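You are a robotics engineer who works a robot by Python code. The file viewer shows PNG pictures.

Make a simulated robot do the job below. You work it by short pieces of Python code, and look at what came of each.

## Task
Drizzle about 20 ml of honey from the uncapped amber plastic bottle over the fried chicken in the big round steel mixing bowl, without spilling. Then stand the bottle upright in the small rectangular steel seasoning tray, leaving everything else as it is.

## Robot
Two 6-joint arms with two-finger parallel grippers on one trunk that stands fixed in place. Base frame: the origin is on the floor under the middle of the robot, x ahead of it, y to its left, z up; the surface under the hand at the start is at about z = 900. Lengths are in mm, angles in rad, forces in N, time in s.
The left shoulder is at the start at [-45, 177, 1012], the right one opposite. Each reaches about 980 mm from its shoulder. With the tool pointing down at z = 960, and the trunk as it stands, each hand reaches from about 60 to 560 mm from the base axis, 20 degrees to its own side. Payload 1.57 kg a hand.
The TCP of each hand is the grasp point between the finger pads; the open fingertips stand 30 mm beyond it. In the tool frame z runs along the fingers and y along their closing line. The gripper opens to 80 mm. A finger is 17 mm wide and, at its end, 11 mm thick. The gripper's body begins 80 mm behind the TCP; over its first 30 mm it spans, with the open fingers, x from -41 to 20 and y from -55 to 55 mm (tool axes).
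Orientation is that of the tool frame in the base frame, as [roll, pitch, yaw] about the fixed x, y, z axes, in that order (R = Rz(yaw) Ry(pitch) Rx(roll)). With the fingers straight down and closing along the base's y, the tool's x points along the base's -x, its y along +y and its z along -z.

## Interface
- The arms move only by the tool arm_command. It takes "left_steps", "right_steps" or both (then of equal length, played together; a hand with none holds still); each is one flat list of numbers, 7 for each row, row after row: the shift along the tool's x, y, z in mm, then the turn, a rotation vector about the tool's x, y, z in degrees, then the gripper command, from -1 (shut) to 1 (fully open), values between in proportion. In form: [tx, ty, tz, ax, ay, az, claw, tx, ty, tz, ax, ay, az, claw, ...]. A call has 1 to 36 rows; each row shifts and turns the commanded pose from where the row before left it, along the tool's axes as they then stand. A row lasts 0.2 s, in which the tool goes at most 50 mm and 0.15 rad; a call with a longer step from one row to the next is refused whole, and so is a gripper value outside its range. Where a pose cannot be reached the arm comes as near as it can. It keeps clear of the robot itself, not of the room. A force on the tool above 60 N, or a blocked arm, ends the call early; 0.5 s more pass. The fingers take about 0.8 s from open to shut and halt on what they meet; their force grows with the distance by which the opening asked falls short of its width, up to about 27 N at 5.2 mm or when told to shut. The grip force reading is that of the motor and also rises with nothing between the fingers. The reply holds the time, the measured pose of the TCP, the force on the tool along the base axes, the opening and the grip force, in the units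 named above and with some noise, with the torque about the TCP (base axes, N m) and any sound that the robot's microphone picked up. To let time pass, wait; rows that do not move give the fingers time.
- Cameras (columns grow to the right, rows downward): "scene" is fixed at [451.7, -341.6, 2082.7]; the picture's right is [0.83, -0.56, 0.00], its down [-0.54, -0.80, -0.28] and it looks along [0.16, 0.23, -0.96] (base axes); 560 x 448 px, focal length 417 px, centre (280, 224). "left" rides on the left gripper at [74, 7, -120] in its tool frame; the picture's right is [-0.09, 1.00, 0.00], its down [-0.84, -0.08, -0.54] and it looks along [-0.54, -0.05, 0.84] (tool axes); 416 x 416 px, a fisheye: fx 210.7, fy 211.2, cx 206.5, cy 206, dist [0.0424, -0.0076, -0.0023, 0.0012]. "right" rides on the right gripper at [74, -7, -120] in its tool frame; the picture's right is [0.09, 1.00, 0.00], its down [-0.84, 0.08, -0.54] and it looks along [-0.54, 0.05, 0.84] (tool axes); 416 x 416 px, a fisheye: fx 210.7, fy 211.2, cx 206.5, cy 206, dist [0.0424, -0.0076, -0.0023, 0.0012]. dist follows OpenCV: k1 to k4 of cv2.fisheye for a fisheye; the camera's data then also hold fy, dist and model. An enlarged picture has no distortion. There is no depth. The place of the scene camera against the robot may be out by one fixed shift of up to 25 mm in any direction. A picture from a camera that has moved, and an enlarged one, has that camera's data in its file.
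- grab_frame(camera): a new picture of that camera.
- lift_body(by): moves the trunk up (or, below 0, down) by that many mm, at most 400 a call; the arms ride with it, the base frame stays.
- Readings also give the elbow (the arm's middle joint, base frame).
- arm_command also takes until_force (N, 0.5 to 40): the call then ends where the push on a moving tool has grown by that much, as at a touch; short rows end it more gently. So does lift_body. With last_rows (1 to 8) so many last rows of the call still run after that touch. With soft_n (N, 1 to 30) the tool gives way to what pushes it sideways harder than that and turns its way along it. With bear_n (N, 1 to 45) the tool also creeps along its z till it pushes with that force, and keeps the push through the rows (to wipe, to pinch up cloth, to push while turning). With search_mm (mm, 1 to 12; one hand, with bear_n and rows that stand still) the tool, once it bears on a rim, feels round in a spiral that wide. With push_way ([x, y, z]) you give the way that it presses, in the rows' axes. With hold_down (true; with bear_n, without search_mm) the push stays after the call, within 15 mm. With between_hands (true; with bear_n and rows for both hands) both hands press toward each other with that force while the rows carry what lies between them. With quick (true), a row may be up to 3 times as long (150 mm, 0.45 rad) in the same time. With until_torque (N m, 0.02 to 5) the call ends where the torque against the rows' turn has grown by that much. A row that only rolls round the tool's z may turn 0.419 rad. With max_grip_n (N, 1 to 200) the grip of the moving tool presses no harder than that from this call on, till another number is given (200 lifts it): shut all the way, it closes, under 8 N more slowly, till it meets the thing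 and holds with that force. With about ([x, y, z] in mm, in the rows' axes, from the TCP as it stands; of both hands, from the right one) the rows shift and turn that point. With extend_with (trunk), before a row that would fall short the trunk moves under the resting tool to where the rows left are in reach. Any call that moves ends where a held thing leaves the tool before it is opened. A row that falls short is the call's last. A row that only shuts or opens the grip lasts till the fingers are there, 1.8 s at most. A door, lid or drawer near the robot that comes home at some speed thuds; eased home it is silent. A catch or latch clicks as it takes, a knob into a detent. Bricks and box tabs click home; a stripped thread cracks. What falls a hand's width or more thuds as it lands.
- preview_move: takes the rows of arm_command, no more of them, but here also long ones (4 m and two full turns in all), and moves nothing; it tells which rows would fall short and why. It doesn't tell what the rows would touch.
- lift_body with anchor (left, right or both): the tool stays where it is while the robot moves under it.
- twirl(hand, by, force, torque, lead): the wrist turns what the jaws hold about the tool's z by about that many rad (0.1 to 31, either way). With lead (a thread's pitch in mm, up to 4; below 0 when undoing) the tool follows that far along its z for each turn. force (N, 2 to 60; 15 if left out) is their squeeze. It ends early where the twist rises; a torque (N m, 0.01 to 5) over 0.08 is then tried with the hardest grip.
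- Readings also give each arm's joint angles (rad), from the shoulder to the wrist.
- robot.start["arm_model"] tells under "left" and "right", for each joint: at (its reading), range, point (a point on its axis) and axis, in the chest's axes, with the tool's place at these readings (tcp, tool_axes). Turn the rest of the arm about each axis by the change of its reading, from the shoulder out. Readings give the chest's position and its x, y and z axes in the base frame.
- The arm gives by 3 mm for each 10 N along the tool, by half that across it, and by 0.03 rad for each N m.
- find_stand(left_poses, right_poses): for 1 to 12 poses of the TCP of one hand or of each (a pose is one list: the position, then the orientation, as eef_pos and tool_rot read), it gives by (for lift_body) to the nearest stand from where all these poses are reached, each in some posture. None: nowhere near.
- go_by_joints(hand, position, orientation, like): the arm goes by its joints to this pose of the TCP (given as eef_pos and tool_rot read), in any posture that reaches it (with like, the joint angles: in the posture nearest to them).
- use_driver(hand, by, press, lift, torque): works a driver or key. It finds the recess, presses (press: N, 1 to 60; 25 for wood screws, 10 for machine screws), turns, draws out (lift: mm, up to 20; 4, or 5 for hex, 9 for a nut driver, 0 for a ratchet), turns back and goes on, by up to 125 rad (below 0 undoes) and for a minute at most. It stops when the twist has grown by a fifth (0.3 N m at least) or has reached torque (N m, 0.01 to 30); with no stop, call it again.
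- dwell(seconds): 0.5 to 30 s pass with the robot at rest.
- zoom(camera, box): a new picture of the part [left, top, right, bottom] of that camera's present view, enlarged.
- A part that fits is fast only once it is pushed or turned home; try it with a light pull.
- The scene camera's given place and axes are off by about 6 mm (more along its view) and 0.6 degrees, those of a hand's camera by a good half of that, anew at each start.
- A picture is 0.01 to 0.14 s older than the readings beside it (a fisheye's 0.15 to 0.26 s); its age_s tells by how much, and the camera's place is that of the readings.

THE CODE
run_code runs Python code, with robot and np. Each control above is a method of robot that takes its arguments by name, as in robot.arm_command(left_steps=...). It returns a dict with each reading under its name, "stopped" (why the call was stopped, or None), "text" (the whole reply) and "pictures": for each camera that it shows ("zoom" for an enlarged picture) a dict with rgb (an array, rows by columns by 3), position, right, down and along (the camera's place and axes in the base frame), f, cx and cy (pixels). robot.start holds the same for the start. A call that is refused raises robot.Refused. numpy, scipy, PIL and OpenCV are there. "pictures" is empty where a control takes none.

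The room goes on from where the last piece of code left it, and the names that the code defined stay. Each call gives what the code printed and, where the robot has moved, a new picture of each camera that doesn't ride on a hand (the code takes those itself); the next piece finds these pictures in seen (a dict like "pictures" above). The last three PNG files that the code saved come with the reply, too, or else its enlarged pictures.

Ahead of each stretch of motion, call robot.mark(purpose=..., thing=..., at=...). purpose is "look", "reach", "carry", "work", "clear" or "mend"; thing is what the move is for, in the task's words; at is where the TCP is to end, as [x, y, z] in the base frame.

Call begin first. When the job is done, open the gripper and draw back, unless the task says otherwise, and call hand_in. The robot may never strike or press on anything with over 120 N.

Request:
begin()

```text
The code runs in /workdir/runs/start0.
time_s: 0.0
left_eef_pos: [349.1, -19.3, 1329.4]
left_tool_rot: [-3.141, 0.0, 3.141]
left_contact_force: [-0.4, 0.9, -1.2]
left_ft_torque: [0.03, 0.01, -0.01]
left_grip_width: 79.9
left_gripper_force: 0.1
left_joint angles: [-0.543, 0.25, 0.0, 0.663, -0.065, 1.464, 0.546]
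left_elbow: [70.0, 133.0, 1333.1]
right_eef_pos: [299.0, -332.3, 1317.7]
right_tool_rot: [3.14, -0.001, -3.14]
right_contact_force: [-1.1, -0.6, -1.0]
right_ft_torque: [-0.02, 0.03, 0.03]
right_grip_width: 80.1
right_gripper_force: 0.1
right_joint angles: [0.51, -0.03, 0.0, 0.799, 0.061, 1.463, -0.513]
right_elbow: [-11.7, -170.7, 1354.0]
trunk travel left (down, up): [-293.0, 35.0]
chest position: [-75.3, 0.6, 1015.5]
chest axes: [[0.9923, 0.0002, -0.1237], [-0.0002, 1.0, 0.0], [0.1237, 0.0, 0.9923]]
at 0 s; pictures: scene
```

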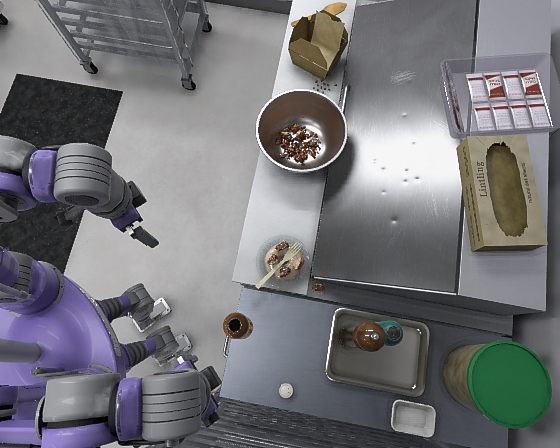

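```python
import numpy as np, cv2, json
from PIL import Image
print(robot.start.keys())
print(robot.start['arm_model'])
for k,v in robot.start['pictures'].items():
    print(k,{a:b for a,b in v.items() if a!='rgb'})
def save(p,name,scale=1):
    im=Image.fromarray(np.array(p['rgb'],dtype=np.uint8))
    if scale!=1: im=im.resize((int(im.width*scale),int(im.height*scale)),Image.LANCZOS)
    im.save(name)
L=robot.grab_frame(camera='left'); R=robot.grab_frame(camera='right')
print(L['text']); 
save(L['pictures']['left'],'l.png',2); save(R['pictures']['right'],'r.png',2)
save(robot.start['pictures']['scene'],'s.png',2)
for k,v in R['pictures'].items():
    print(k,{a:b for a,b in v.items() if a!='rgb'})
```

```text
dict_keys(['stopped', 'text', 'time_s', 'left_eef_pos', 'left_tool_rot', 'left_contact_force', 'left_ft_torque', 'left_grip_width', 'left_gripper_force', 'left_joint angles', 'left_elbow', 'right_eef_pos', 'right_tool_rot', 'right_contact_force', 'right_ft_torque', 'right_grip_width', 'right_gripper_force', 'right_joint angles', 'right_elbow', 'trunk travel left (down, up)', 'chest position', 'chest axes', 'pictures', 'arm_model'])
{'left': {'at': [-0.54227, 0.24906, 0.0, 0.6641, -0.0644, 1.46451, 0.54594], 'range': [[-2.25147, 2.25147], [-0.90757, 1.46608], [0.0, 0.0], [0.48869, 2.9147], [-2.86234, 2.86234], [-2.00713, 2.00713], [-3.00197, 3.00197]], 'point': [[30.0, 176.6, -161.9], [30.0, 176.6, 0.0], [51.7, 163.5, 99.8], [102.5, 132.9, 332.6], [269.7, 32.1, 582.1], [355.4, -19.5, 582.1], [363.4, -19.5, 517.6]], 'axis': [[0.0, 0.0, 1.0], [0.0, 0.0, 0.0], [0.0, 0.0, 0.0], [0.0, 0.0, 0.0], [-0.8565, 0.5161, 0.0], [0.515, 0.8547, 0.0644], [-0.1239, -0.0001, 0.9923]], 'slides': [False, False, False, False, False, False, False], 'tcp': [382.6, -19.5, 363.8], 'tool_axes':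 [[-0.9923, -0.0003, -0.1239], [-0.0003, 1.0, 0.0001], [0.1239, 0.0001, -0.9923]]}, 'right': {'at': [0.51033, -0.0288, 0.0, 0.79988, 0.06091, 1.46241, -0.51382], 'range': [[-2.25147, 2.25147], [-0.90757, 1.46608], [0.0, 0.0], [0.48869, 2.9147], [-2.86234, 2.86234], [-2.00713, 2.00713], [-3.00197, 3.00197]], 'point': [[30.0, -176.6, -161.9], [30.0, -176.6, 0.0], [27.4, -175.1, 102.9], [21.4, -171.7, 343.1], [219.6, -282.7, 563.8], [306.9, -331.6, 563.8], [315.0, -331.6, 499.3]], 'axis': [[0.0, 0.0, -1.0], [0.0, 0.0, 0.0], [0.0, 0.0, 0.0], [0.0, 0.0, 0.0], [0.8726, -0.4885, 0.0], [0.4876, 0.871, 0.0609], [0.1239, 0.0, -0.9923]], 'slides': [False, False, False, False, False, False, False], 'tcp': [334.2, -331.6, 345.5], 'tool_axes': [[-0.9923, -0.0002, -0.1239], [-0.0002, 1.0, -0.0001], [0.1239, 0.0, -0.9923]]}}
scene {'position': array([ 451.7, -341.6, 2082.7]), 'right': array([ 0.8295, -0.5585,  0.    ]), 'down': array([-0.5362, -0.7963, -0.28  ]), 'along': array([ 0.1564,  0.2323, -0.96  ]), 'f': 417.4, 'cx': 280.0, 'cy': 224.0, 'age_s': 0.118}
right {'position': array([ 227.6, -337.6, 1438.4]), 'right': array([-0.0924,  0.9957,  0.0015]), 'down': array([0.8355, 0.0768, 0.5441]), 'along': array([ 0.5416,  0.0516, -0.839 ]), 'f': 210.7, 'cx': 206.5, 'cy': 206.0, 'fy': 211.2, 'dist': array([ 0.0424, -0.0076, -0.0023,  0.0012]), 'model': 'fisheye', 'age_s': 0.217}
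left {'position': array([ 275.6,  -12.9, 1450.5]), 'right': array([9.280e-02, 9.957e-01, 5.000e-04]), 'down': array([ 0.837 , -0.0783,  0.5415]), 'along': array([ 0.5392, -0.05  , -0.8407]), 'f': 210.7, 'cx': 206.5, 'cy': 206.0, 'fy': 211.2, 'dist': array([ 0.0424, -0.0076, -0.0023,  0.0012]), 'model': 'fisheye', 'age_s': 0.193}
taken
right {'position': array([ 227.6, -337.6, 1438.4]), 'right': array([-0.0924,  0.9957,  0.0015]), 'down': array([0.8355, 0.0768, 0.5441]), 'along': array([ 0.5416,  0.0516, -0.839 ]), 'f': 210.7, 'cx': 206.5, 'cy': 206.0, 'fy': 211.2, 'dist': array([ 0.0424, -0.0076, -0.0023,  0.0012]), 'model': 'fisheye', 'age_s': 0.217}
at 0 s; pictures: l.png, r.png, s.png
```

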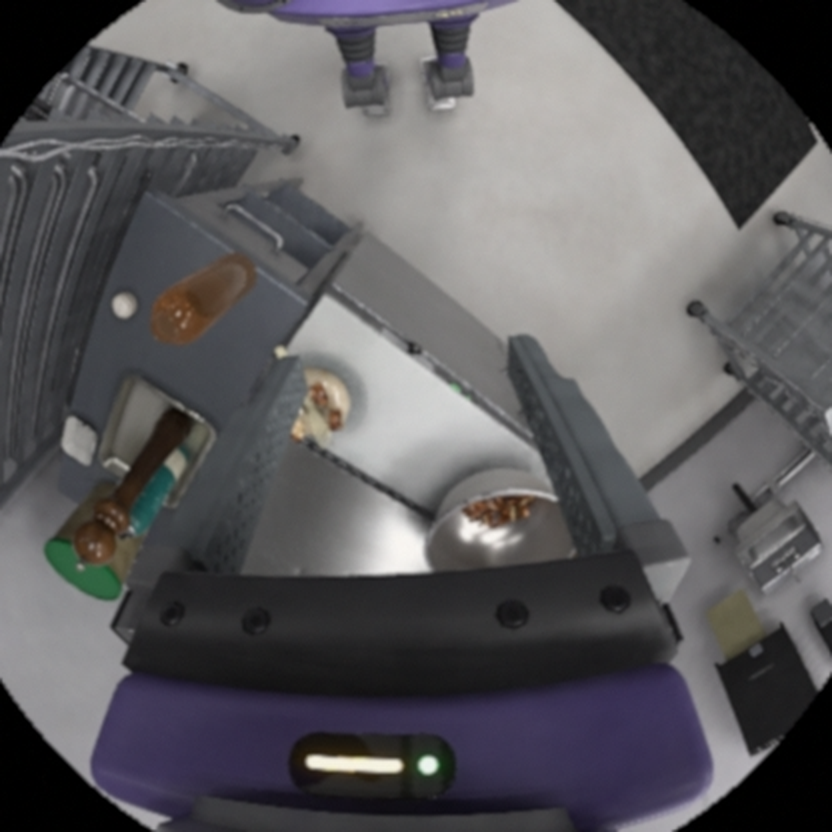

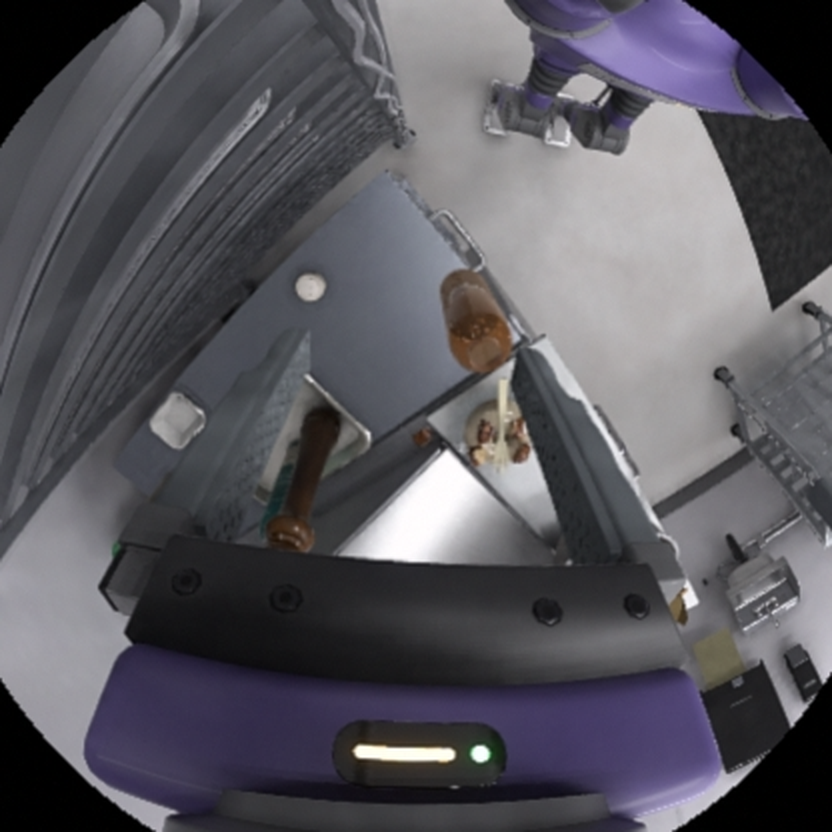

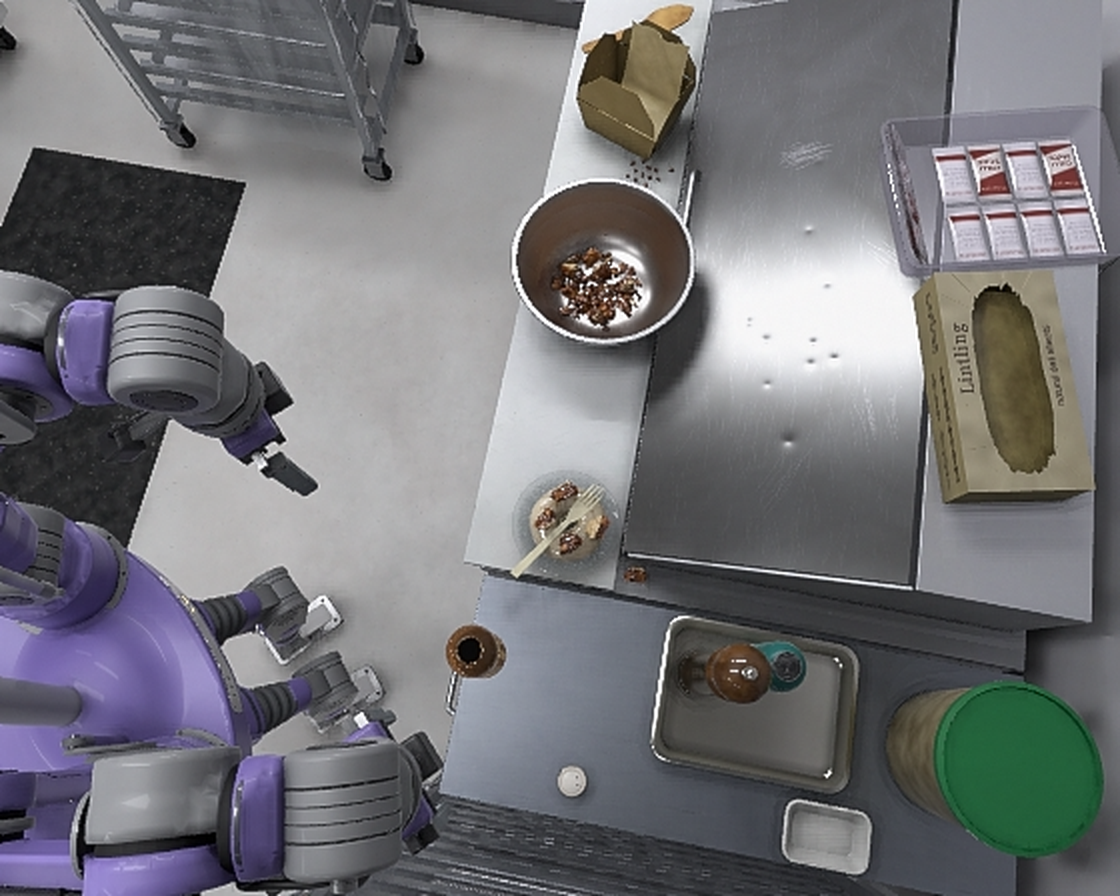

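```python
P={}
def Z(cam,box,name,scale=1):
    r=robot.zoom(camera=cam,box=box)
    p=r['pictures']['zoom']; P[name]=p
    save(p,name+'.png',scale)
    print(name,np.array(p['rgb']).shape,{a:b for a,b in p.items() if a!='rgb'})
    return p
P['s0']=robot.start['pictures']['scene'];P['l0']=L['pictures']['left'];P['r0']=R['pictures']['right']
Z('scene',[200,290,280,370],'zs_b',2)
Z('right',[195,120,275,200],'zr_b',2)
Z('left',[60,110,140,190],'zl_b',2)
```

```text
zs_b (448, 560, 3) {'position': array([ 451.7, -341.6, 2082.7]), 'right': array([ 0.8295, -0.5585,  0.    ]), 'down': array([-0.5362, -0.7963, -0.28  ]), 'along': array([ 0.1564,  0.2323, -0.96  ]), 'f': 2337.5, 'cx': 504.0, 'cy': -369.6, 'age_s': 0.118}
zr_b (416, 416, 3) {'position': array([ 227.6, -337.6, 1438.4]), 'right': array([-0.0924,  0.9957,  0.0015]), 'down': array([0.8355, 0.0768, 0.5441]), 'along': array([ 0.5416,  0.0516, -0.839 ]), 'f': 1003.4, 'cx': 59.0, 'cy': 444.5, 'age_s': 0.217}
zl_b (416, 416, 3) {'position': array([ 275.6,  -12.9, 1450.5]), 'right': array([9.280e-02, 9.957e-01, 5.000e-04]), 'down': array([ 0.837 , -0.0783,  0.5415]), 'along': array([ 0.5392, -0.05  , -0.8407]), 'f': 749.3, 'cx': 660.0, 'cy': 452.8, 'age_s': 0.193}
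at 0 s; pictures: zs_b.png, zr_b.png, zl_b.png
```

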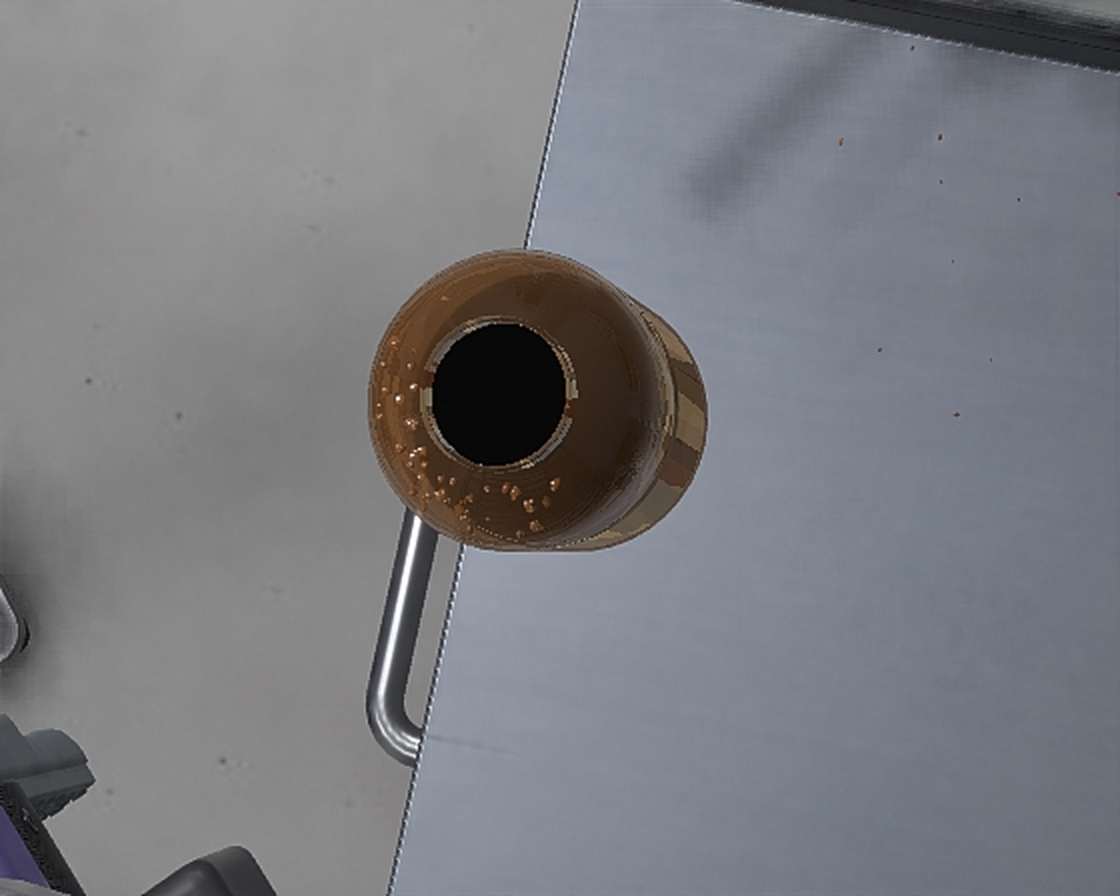

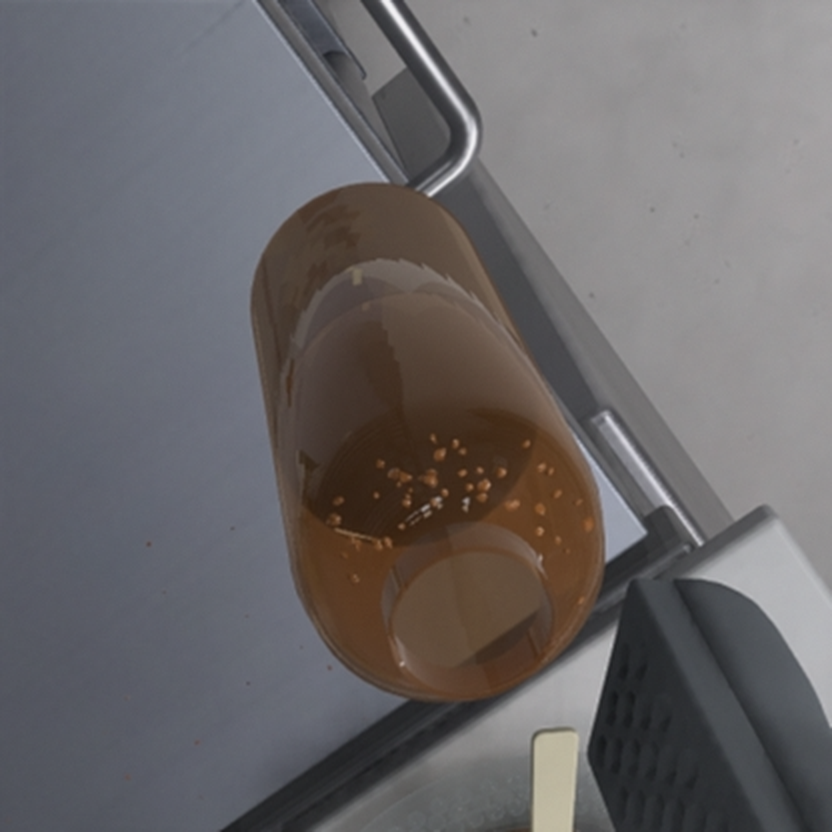

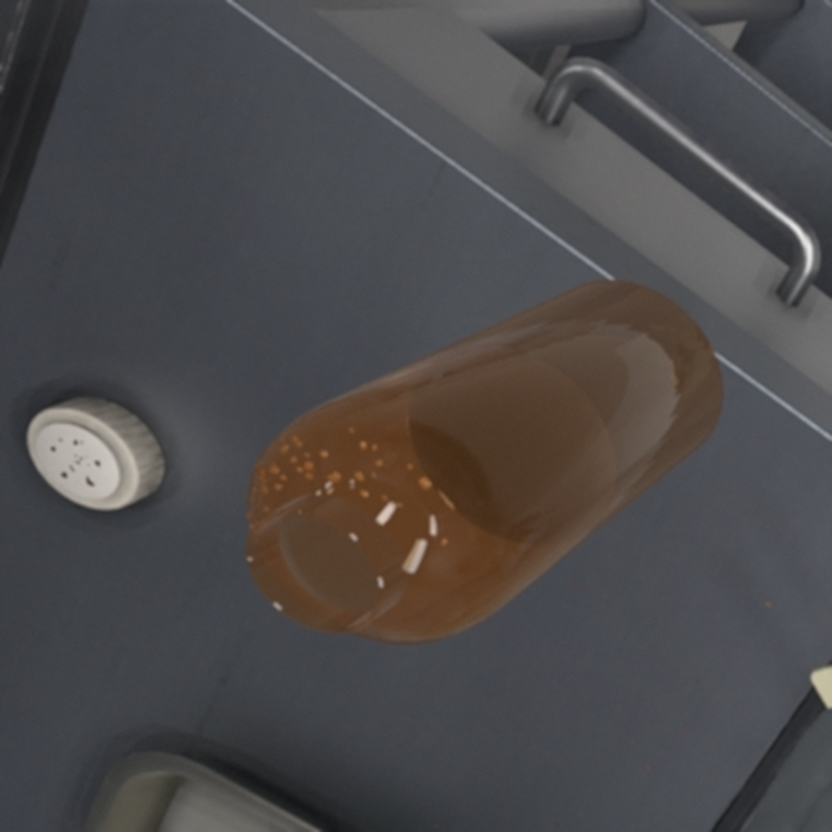

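```python
Z('scene',[310,290,470,448],'zs_t',2)
Z('scene',[245,75,360,190],'zs_bowl',2)
Z('right',[50,150,200,300],'zr_t',2)
```

```text
zs_t (448, 560, 3) {'position': array([ 451.7, -341.6, 2082.7]), 'right': array([ 0.8295, -0.5585,  0.    ]), 'down': array([-0.5362, -0.7963, -0.28  ]), 'along': array([ 0.1564,  0.2323, -0.96  ]), 'f': 1183.6, 'cx': -31.9, 'cy': -187.1, 'age_s': 0.118}
zs_bowl (448, 560, 3) {'position': array([ 451.7, -341.6, 2082.7]), 'right': array([ 0.8295, -0.5585,  0.    ]), 'down': array([-0.5362, -0.7963, -0.28  ]), 'along': array([ 0.1564,  0.2323, -0.96  ]), 'f': 1626.1, 'cx': 192.3, 'cy': 580.5, 'age_s': 0.118}
zr_t (416, 416, 3) {'position': array([ 227.6, -337.6, 1438.4]), 'right': array([-0.0924,  0.9957,  0.0015]), 'down': array([0.8355, 0.0768, 0.5441]), 'along': array([ 0.5416,  0.0516, -0.839 ]), 'f': 445.4, 'cx': 429.6, 'cy': 151.8, 'age_s': 0.217}
at 0 s; pictures: zs_t.png, zs_bowl.png, zr_t.png
```

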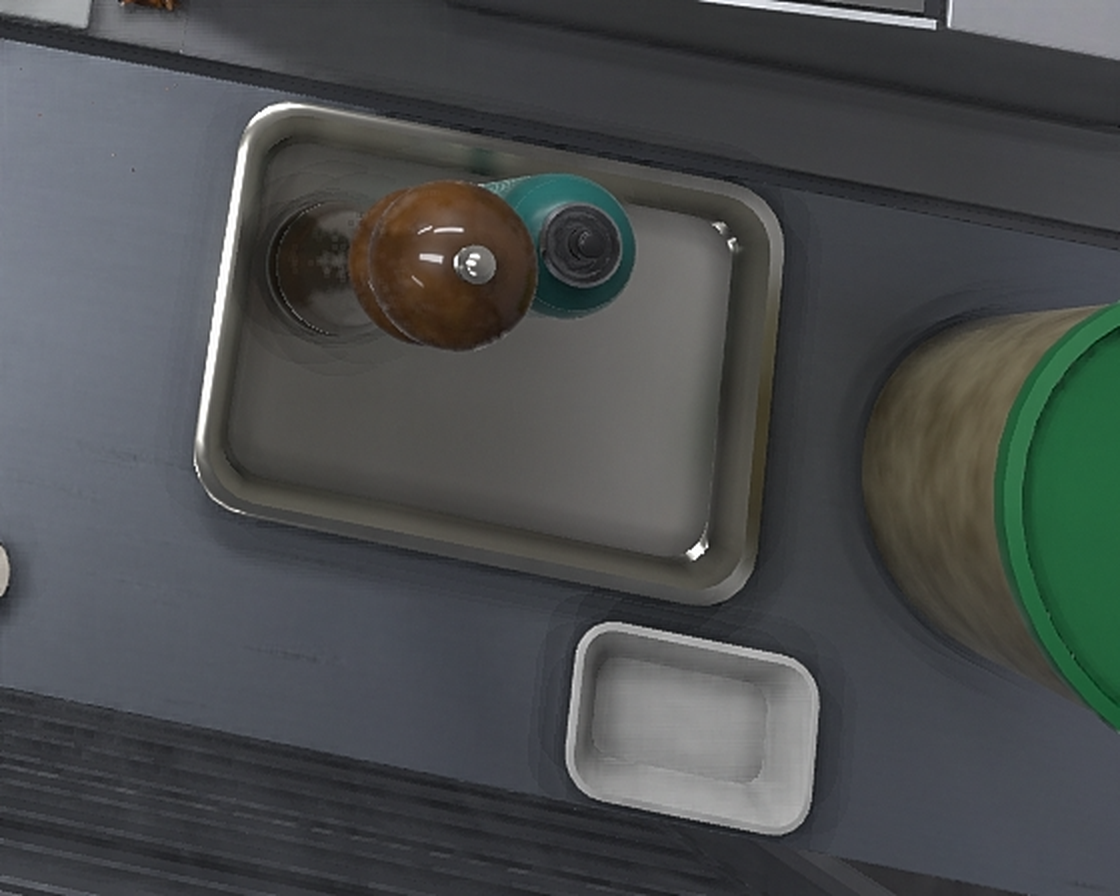

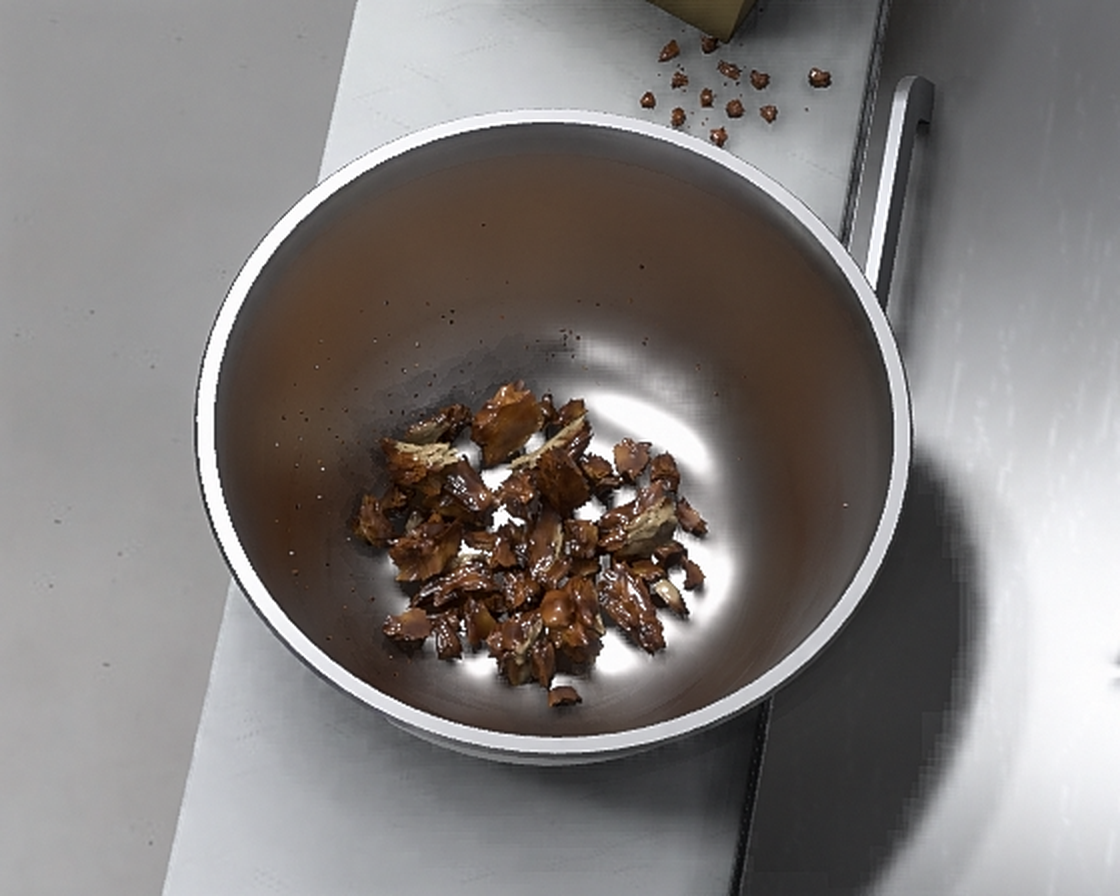

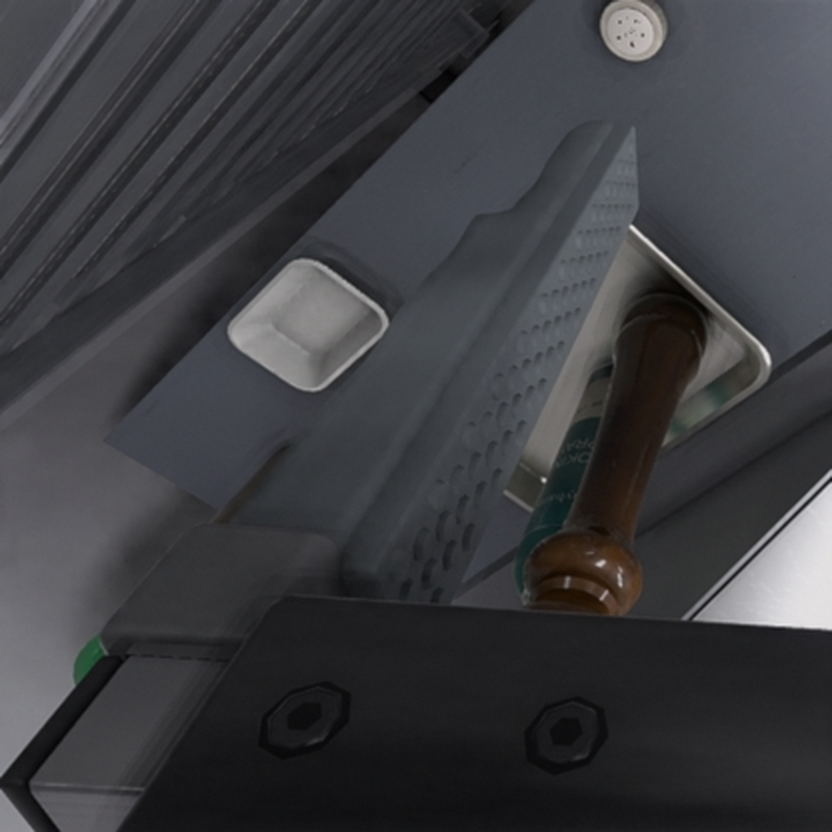

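```python
def ray(p,u,v):
    u=float(u);v=float(v)
    if p.get('model')=='fisheye':
        K=np.array([[p['f'],0,p['cx']],[0,p['fy'],p['cy']],[0,0,1]])
        xd=(u-p['cx'])/p['f']; yd=(v-p['cy'])/p['fy']; td=np.hypot(xd,yd)
        th=td;k=p['dist']
        for _ in range(20):
            f=th*(1+k[0]*th**2+k[1]*th**4+k[2]*th**6+k[3]*th**8)-td
            th-=f/(1+3*k[0]*th**2+5*k[1]*th**4+7*k[2]*th**6+9*k[3]*th**8)
        d=np.array([np.sin(th)*xd/td,np.sin(th)*yd/td,np.cos(th)])
    else:
        d=np.array([(u-p['cx'])/p['f'],(v-p['cy'])/p.get('fy',p['f']),1])
    w=d[0]*np.array(p['right'])+d[1]*np.array(p['down'])+d[2]*np.array(p['along'])
    return np.array(p['position'],float),w/np.linalg.norm(w)
def proj(p,X):
    X=np.atleast_2d(np.array(X,float))-p['position']
    x=X@p['right'];y=X@p['down'];z=X@p['along']
    if p.get('model')=='fisheye':
        r=np.hypot(x,y);th=np.arctan2(r,z);k=p['dist']
        td=th*(1+k[0]*th**2+k[1]*th**4+k[2]*th**6+k[3]*th**8)
        return np.c_[p['cx']+p['f']*td*x/r,p['cy']+p['fy']*td*y/r]
    return np.c_[p['cx']+p['f']*x/z,p['cy']+p.get('fy',p['f'])*y/z]
def onz(p,u,v,z):
    o,d=ray(p,u,v); return o+d*(z-o[2])/d[2]
def tri(*obs):
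    A=np.zeros((3,3));b=np.zeros(3);rs=[]
    for n,u,v,*s in obs:
        s=s[0] if s else 2
        o,d=ray(P[n],(u+.5)/s-.5,(v+.5)/s-.5);M=np.eye(3)-np.outer(d,d);A+=M;b+=M@o;rs.append((o,M))
    X=np.linalg.solve(A,b)
    return X.round(1),[round(float(np.linalg.norm(M@(X-o))),1) for o,M in rs]
print('cap',tri(('zl_b',76,461),('zr_t',632,31),('s0',571,782)))
print('cap',tri(('zl_b',76,461),('zr_t',632,31)))
print('mouth',tri(('zl_b',309,562),('zr_b',470,625),('zs_b',498,393)))
Z('left',[20,170,130,300],'zl_t',2)
Z('left',[200,220,300,300],'zl_bowl',2)
Z('scene',[380,385,445,445],'zs_w',2)
```

```text
cap (array([ 389.9, -448.5,  932.3]), [6.3, 7.4, 13.1])
cap (array([ 383.8, -451.2,  935.3]), [1.6, 1.6])
mouth (array([ 381.9, -255.3, 1109.1]), [8.4, 5.3, 12.8])
zl_t (416, 416, 3) {'position': array([ 275.6,  -12.9, 1450.5]), 'right': array([9.280e-02, 9.957e-01, 5.000e-04]), 'down': array([ 0.837 , -0.0783,  0.5415]), 'along': array([ 0.5392, -0.05  , -0.8407]), 'f': 463.7, 'cx': 592.0, 'cy': 111.6, 'age_s': 0.193}
zl_bowl (416, 416, 3) {'position': array([ 275.6,  -12.9, 1450.5]), 'right': array([9.280e-02, 9.957e-01, 5.000e-04]), 'down': array([ 0.837 , -0.0783,  0.5415]), 'along': array([ 0.5392, -0.05  , -0.8407]), 'f': 776.0, 'cx': 25.2, 'cy': -13.6, 'age_s': 0.193}
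zs_w (448, 560, 3) {'position': array([ 451.7, -341.6, 2082.7]), 'right': array([ 0.8295, -0.5585,  0.    ]), 'down': array([-0.5362, -0.7963, -0.28  ]), 'along': array([ 0.1564,  0.2323, -0.96  ]), 'f': 3116.7, 'cx': -709.3, 'cy': -1202.1, 'age_s': 0.118}
at 0 s; pictures: zl_t.png, zl_bowl.png, zs_w.png
```

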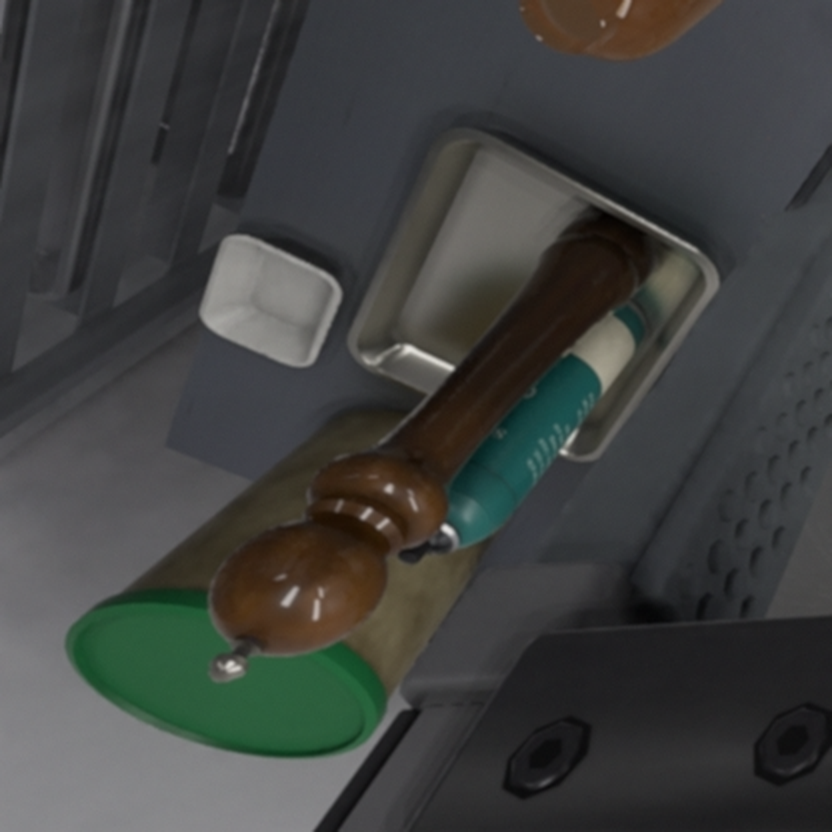

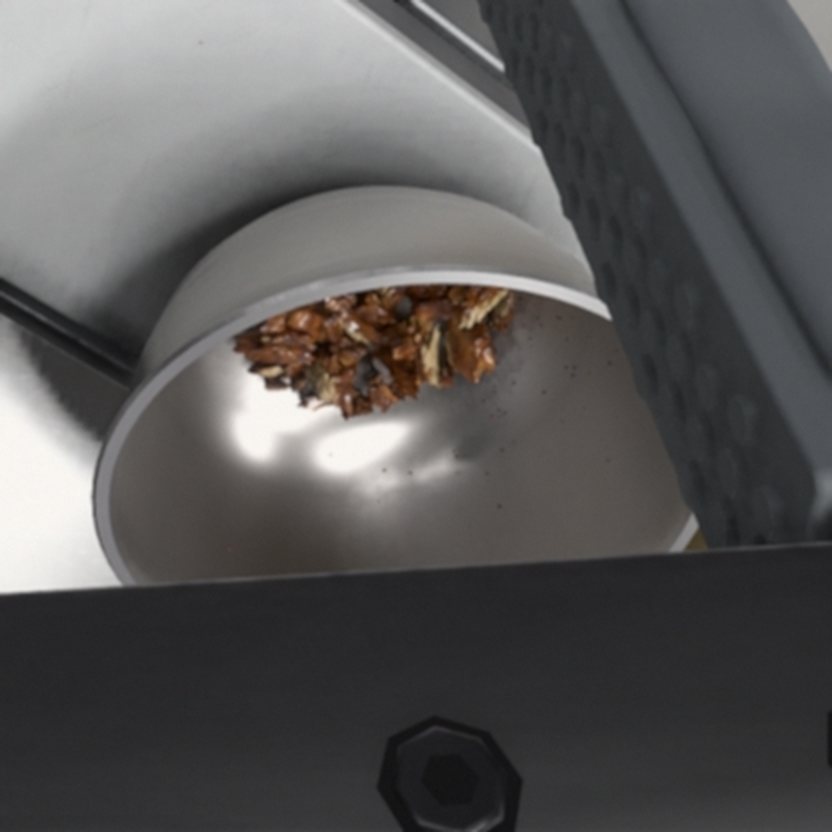

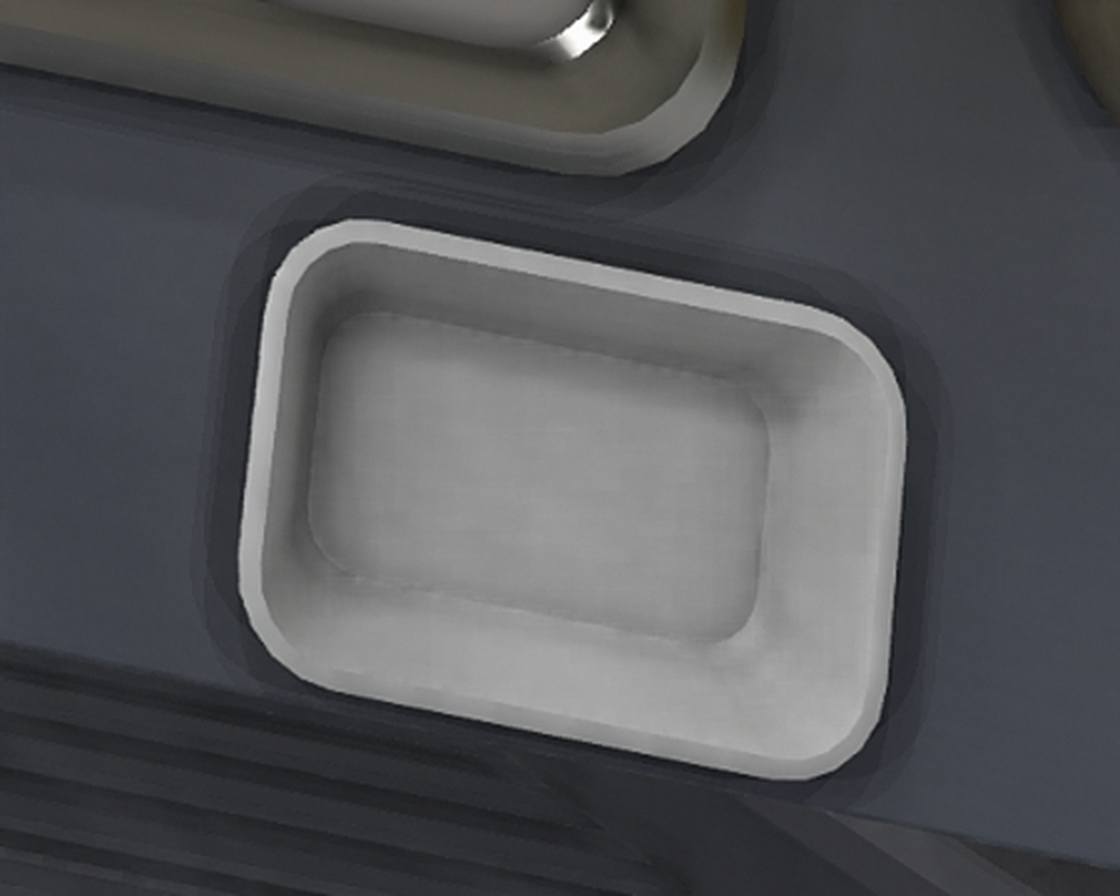

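```python
Z('scene',[110,195,180,265],'zs_lh',2)
Z('scene',[215,220,335,320],'zs_pl',2)
Z('right',[205,165,295,255],'zr_pl',2)
st=robot.start
for y in(-40,40,-51,51):
    print(y,proj(P['zs_lh'],np.array(st['left_eef_pos'])+[0,y,-30])*2)
```

```text
zs_lh (448, 560, 3) {'position': array([ 451.7, -341.6, 2082.7]), 'right': array([ 0.8295, -0.5585,  0.    ]), 'down': array([-0.5362, -0.7963, -0.28  ]), 'along': array([ 0.1564,  0.2323, -0.96  ]), 'f': 2671.5, 'cx': 1144.0, 'cy': 185.6, 'age_s': 0.118}
zs_pl (448, 560, 3) {'position': array([ 451.7, -341.6, 2082.7]), 'right': array([ 0.8295, -0.5585,  0.    ]), 'down': array([-0.5362, -0.7963, -0.28  ]), 'along': array([ 0.1564,  0.2323, -0.96  ]), 'f': 1870.0, 'cx': 302.4, 'cy': 17.9, 'age_s': 0.118}
zr_pl (416, 416, 3) {'position': array([ 227.6, -337.6, 1438.4]), 'right': array([-0.0924,  0.9957,  0.0015]), 'down': array([0.8355, 0.0768, 0.5441]), 'along': array([ 0.5416,  0.0516, -0.839 ]), 'f': 908.1, 'cx': 6.3, 'cy': 188.8, 'age_s': 0.217}
-40 [[669.62525866 701.46374009]]
40 [[415.2007694  278.93599753]]
-51 [[705.53425223 761.09851044]]
51 [[381.11636745 222.33136229]]
at 0 s; pictures: zs_lh.png, zs_pl.png, zr_pl.png
```

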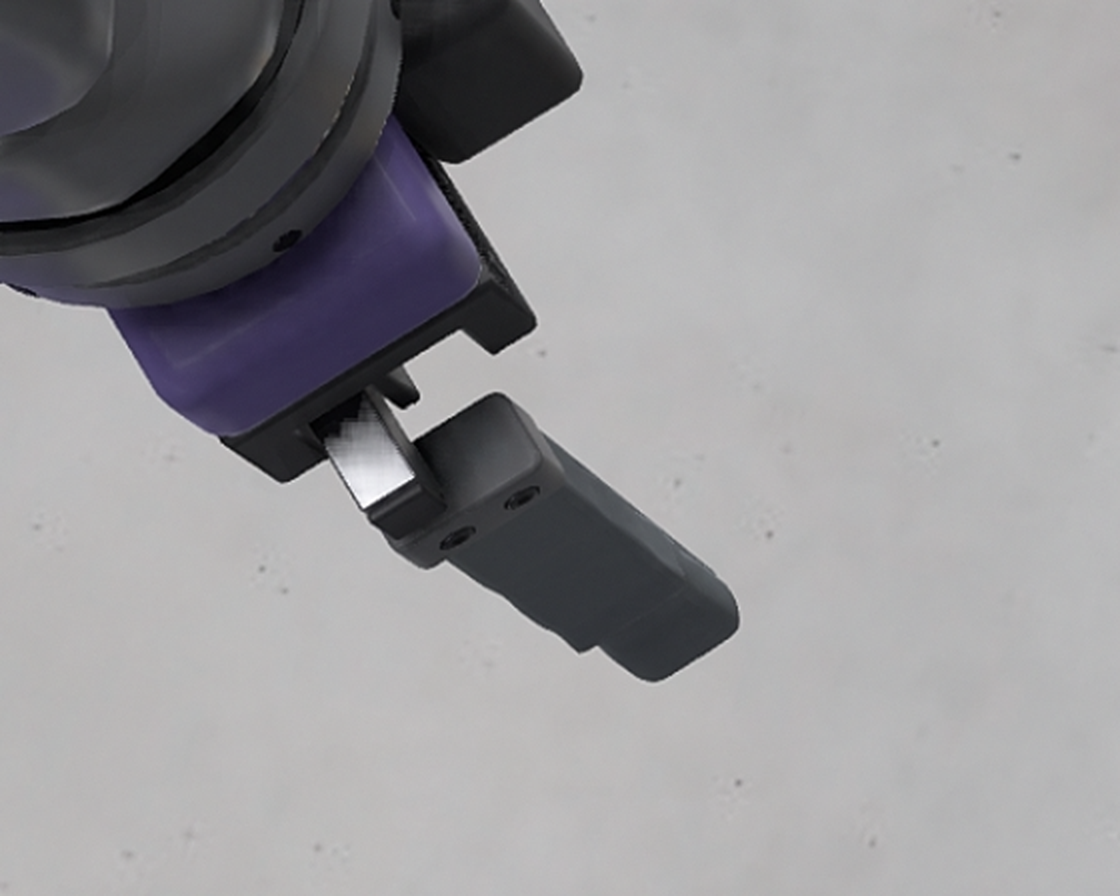

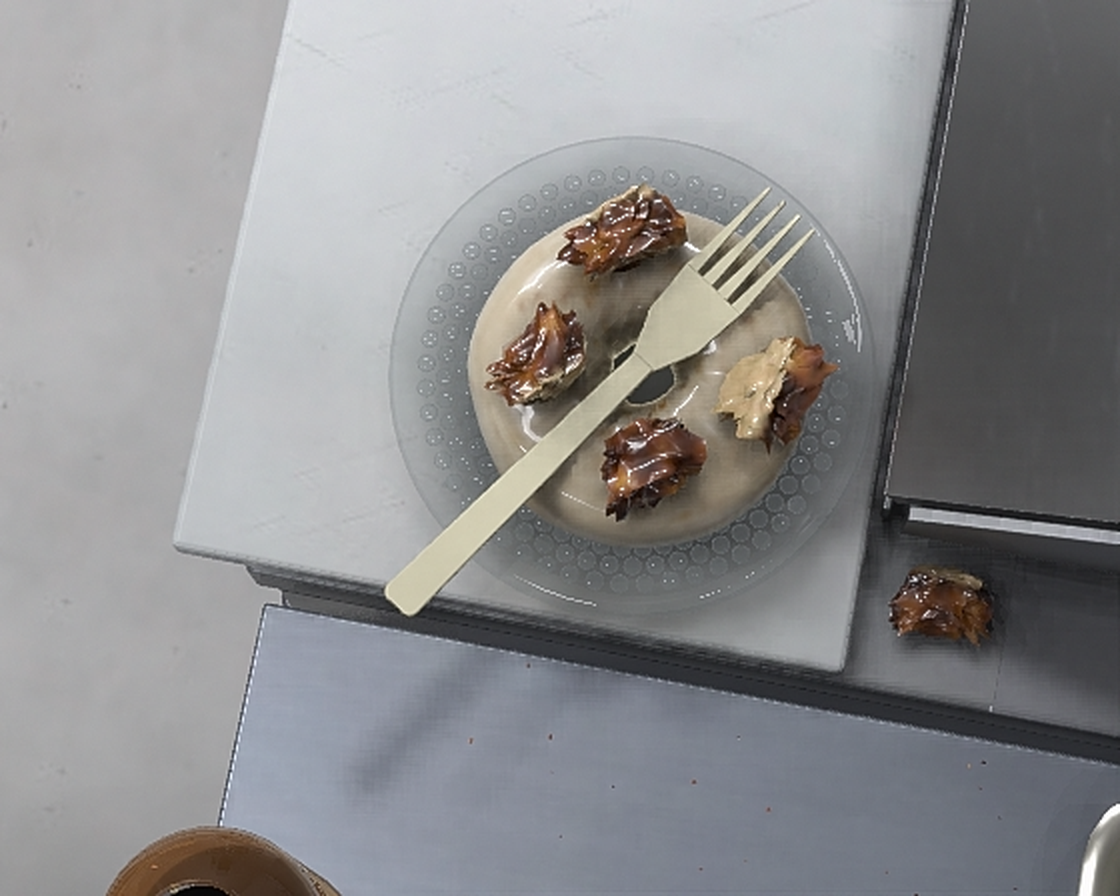

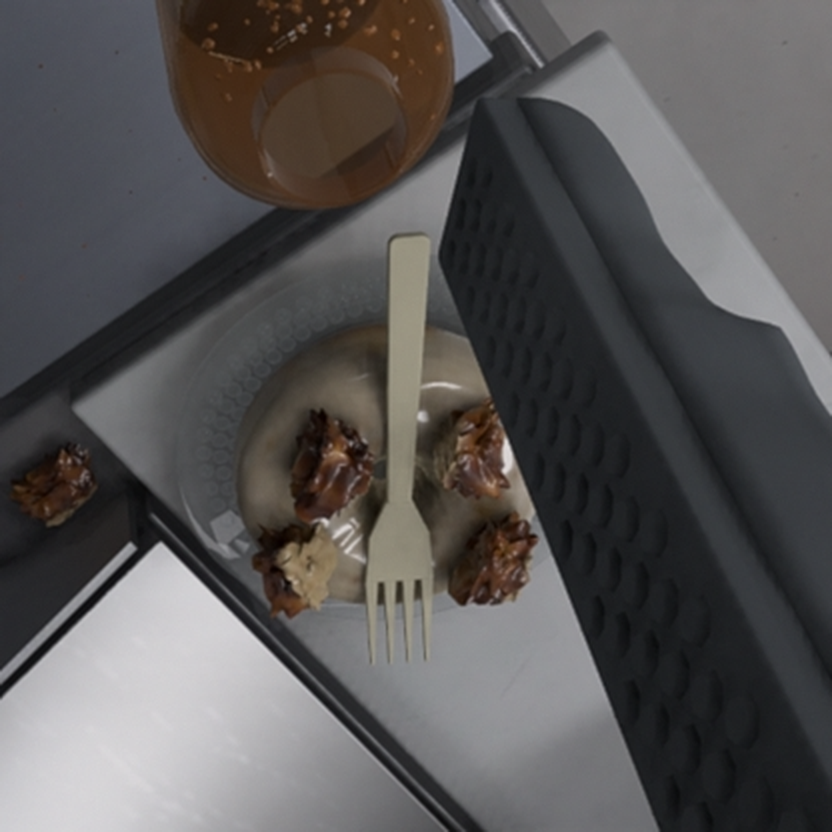

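```python
Z('left',[120,125,200,205],'zl_pl',2)
Z('scene',[210,360,310,440],'zs_cap',2)
Z('right',[140,70,240,170],'zr_c',2)
```

```text
zl_pl (416, 416, 3) {'position': array([ 275.6,  -12.9, 1450.5]), 'right': array([9.280e-02, 9.957e-01, 5.000e-04]), 'down': array([ 0.837 , -0.0783,  0.5415]), 'along': array([ 0.5392, -0.05  , -0.8407]), 'f': 985.0, 'cx': 446.3, 'cy': 418.7, 'age_s': 0.193}
zs_cap (448, 560, 3) {'position': array([ 451.7, -341.6, 2082.7]), 'right': array([ 0.8295, -0.5585,  0.    ]), 'down': array([-0.5362, -0.7963, -0.28  ]), 'along': array([ 0.1564,  0.2323, -0.96  ]), 'f': 2337.5, 'cx': 392.0, 'cy': -761.6, 'age_s': 0.118}
zr_c (416, 416, 3) {'position': array([ 227.6, -337.6, 1438.4]), 'right': array([-0.0924,  0.9957,  0.0015]), 'down': array([0.8355, 0.0768, 0.5441]), 'along': array([ 0.5416,  0.0516, -0.839 ]), 'f': 704.7, 'cx': 274.8, 'cy': 537.1, 'age_s': 0.217}
at 0 s; pictures: zl_pl.png, zs_cap.png, zr_c.png
```

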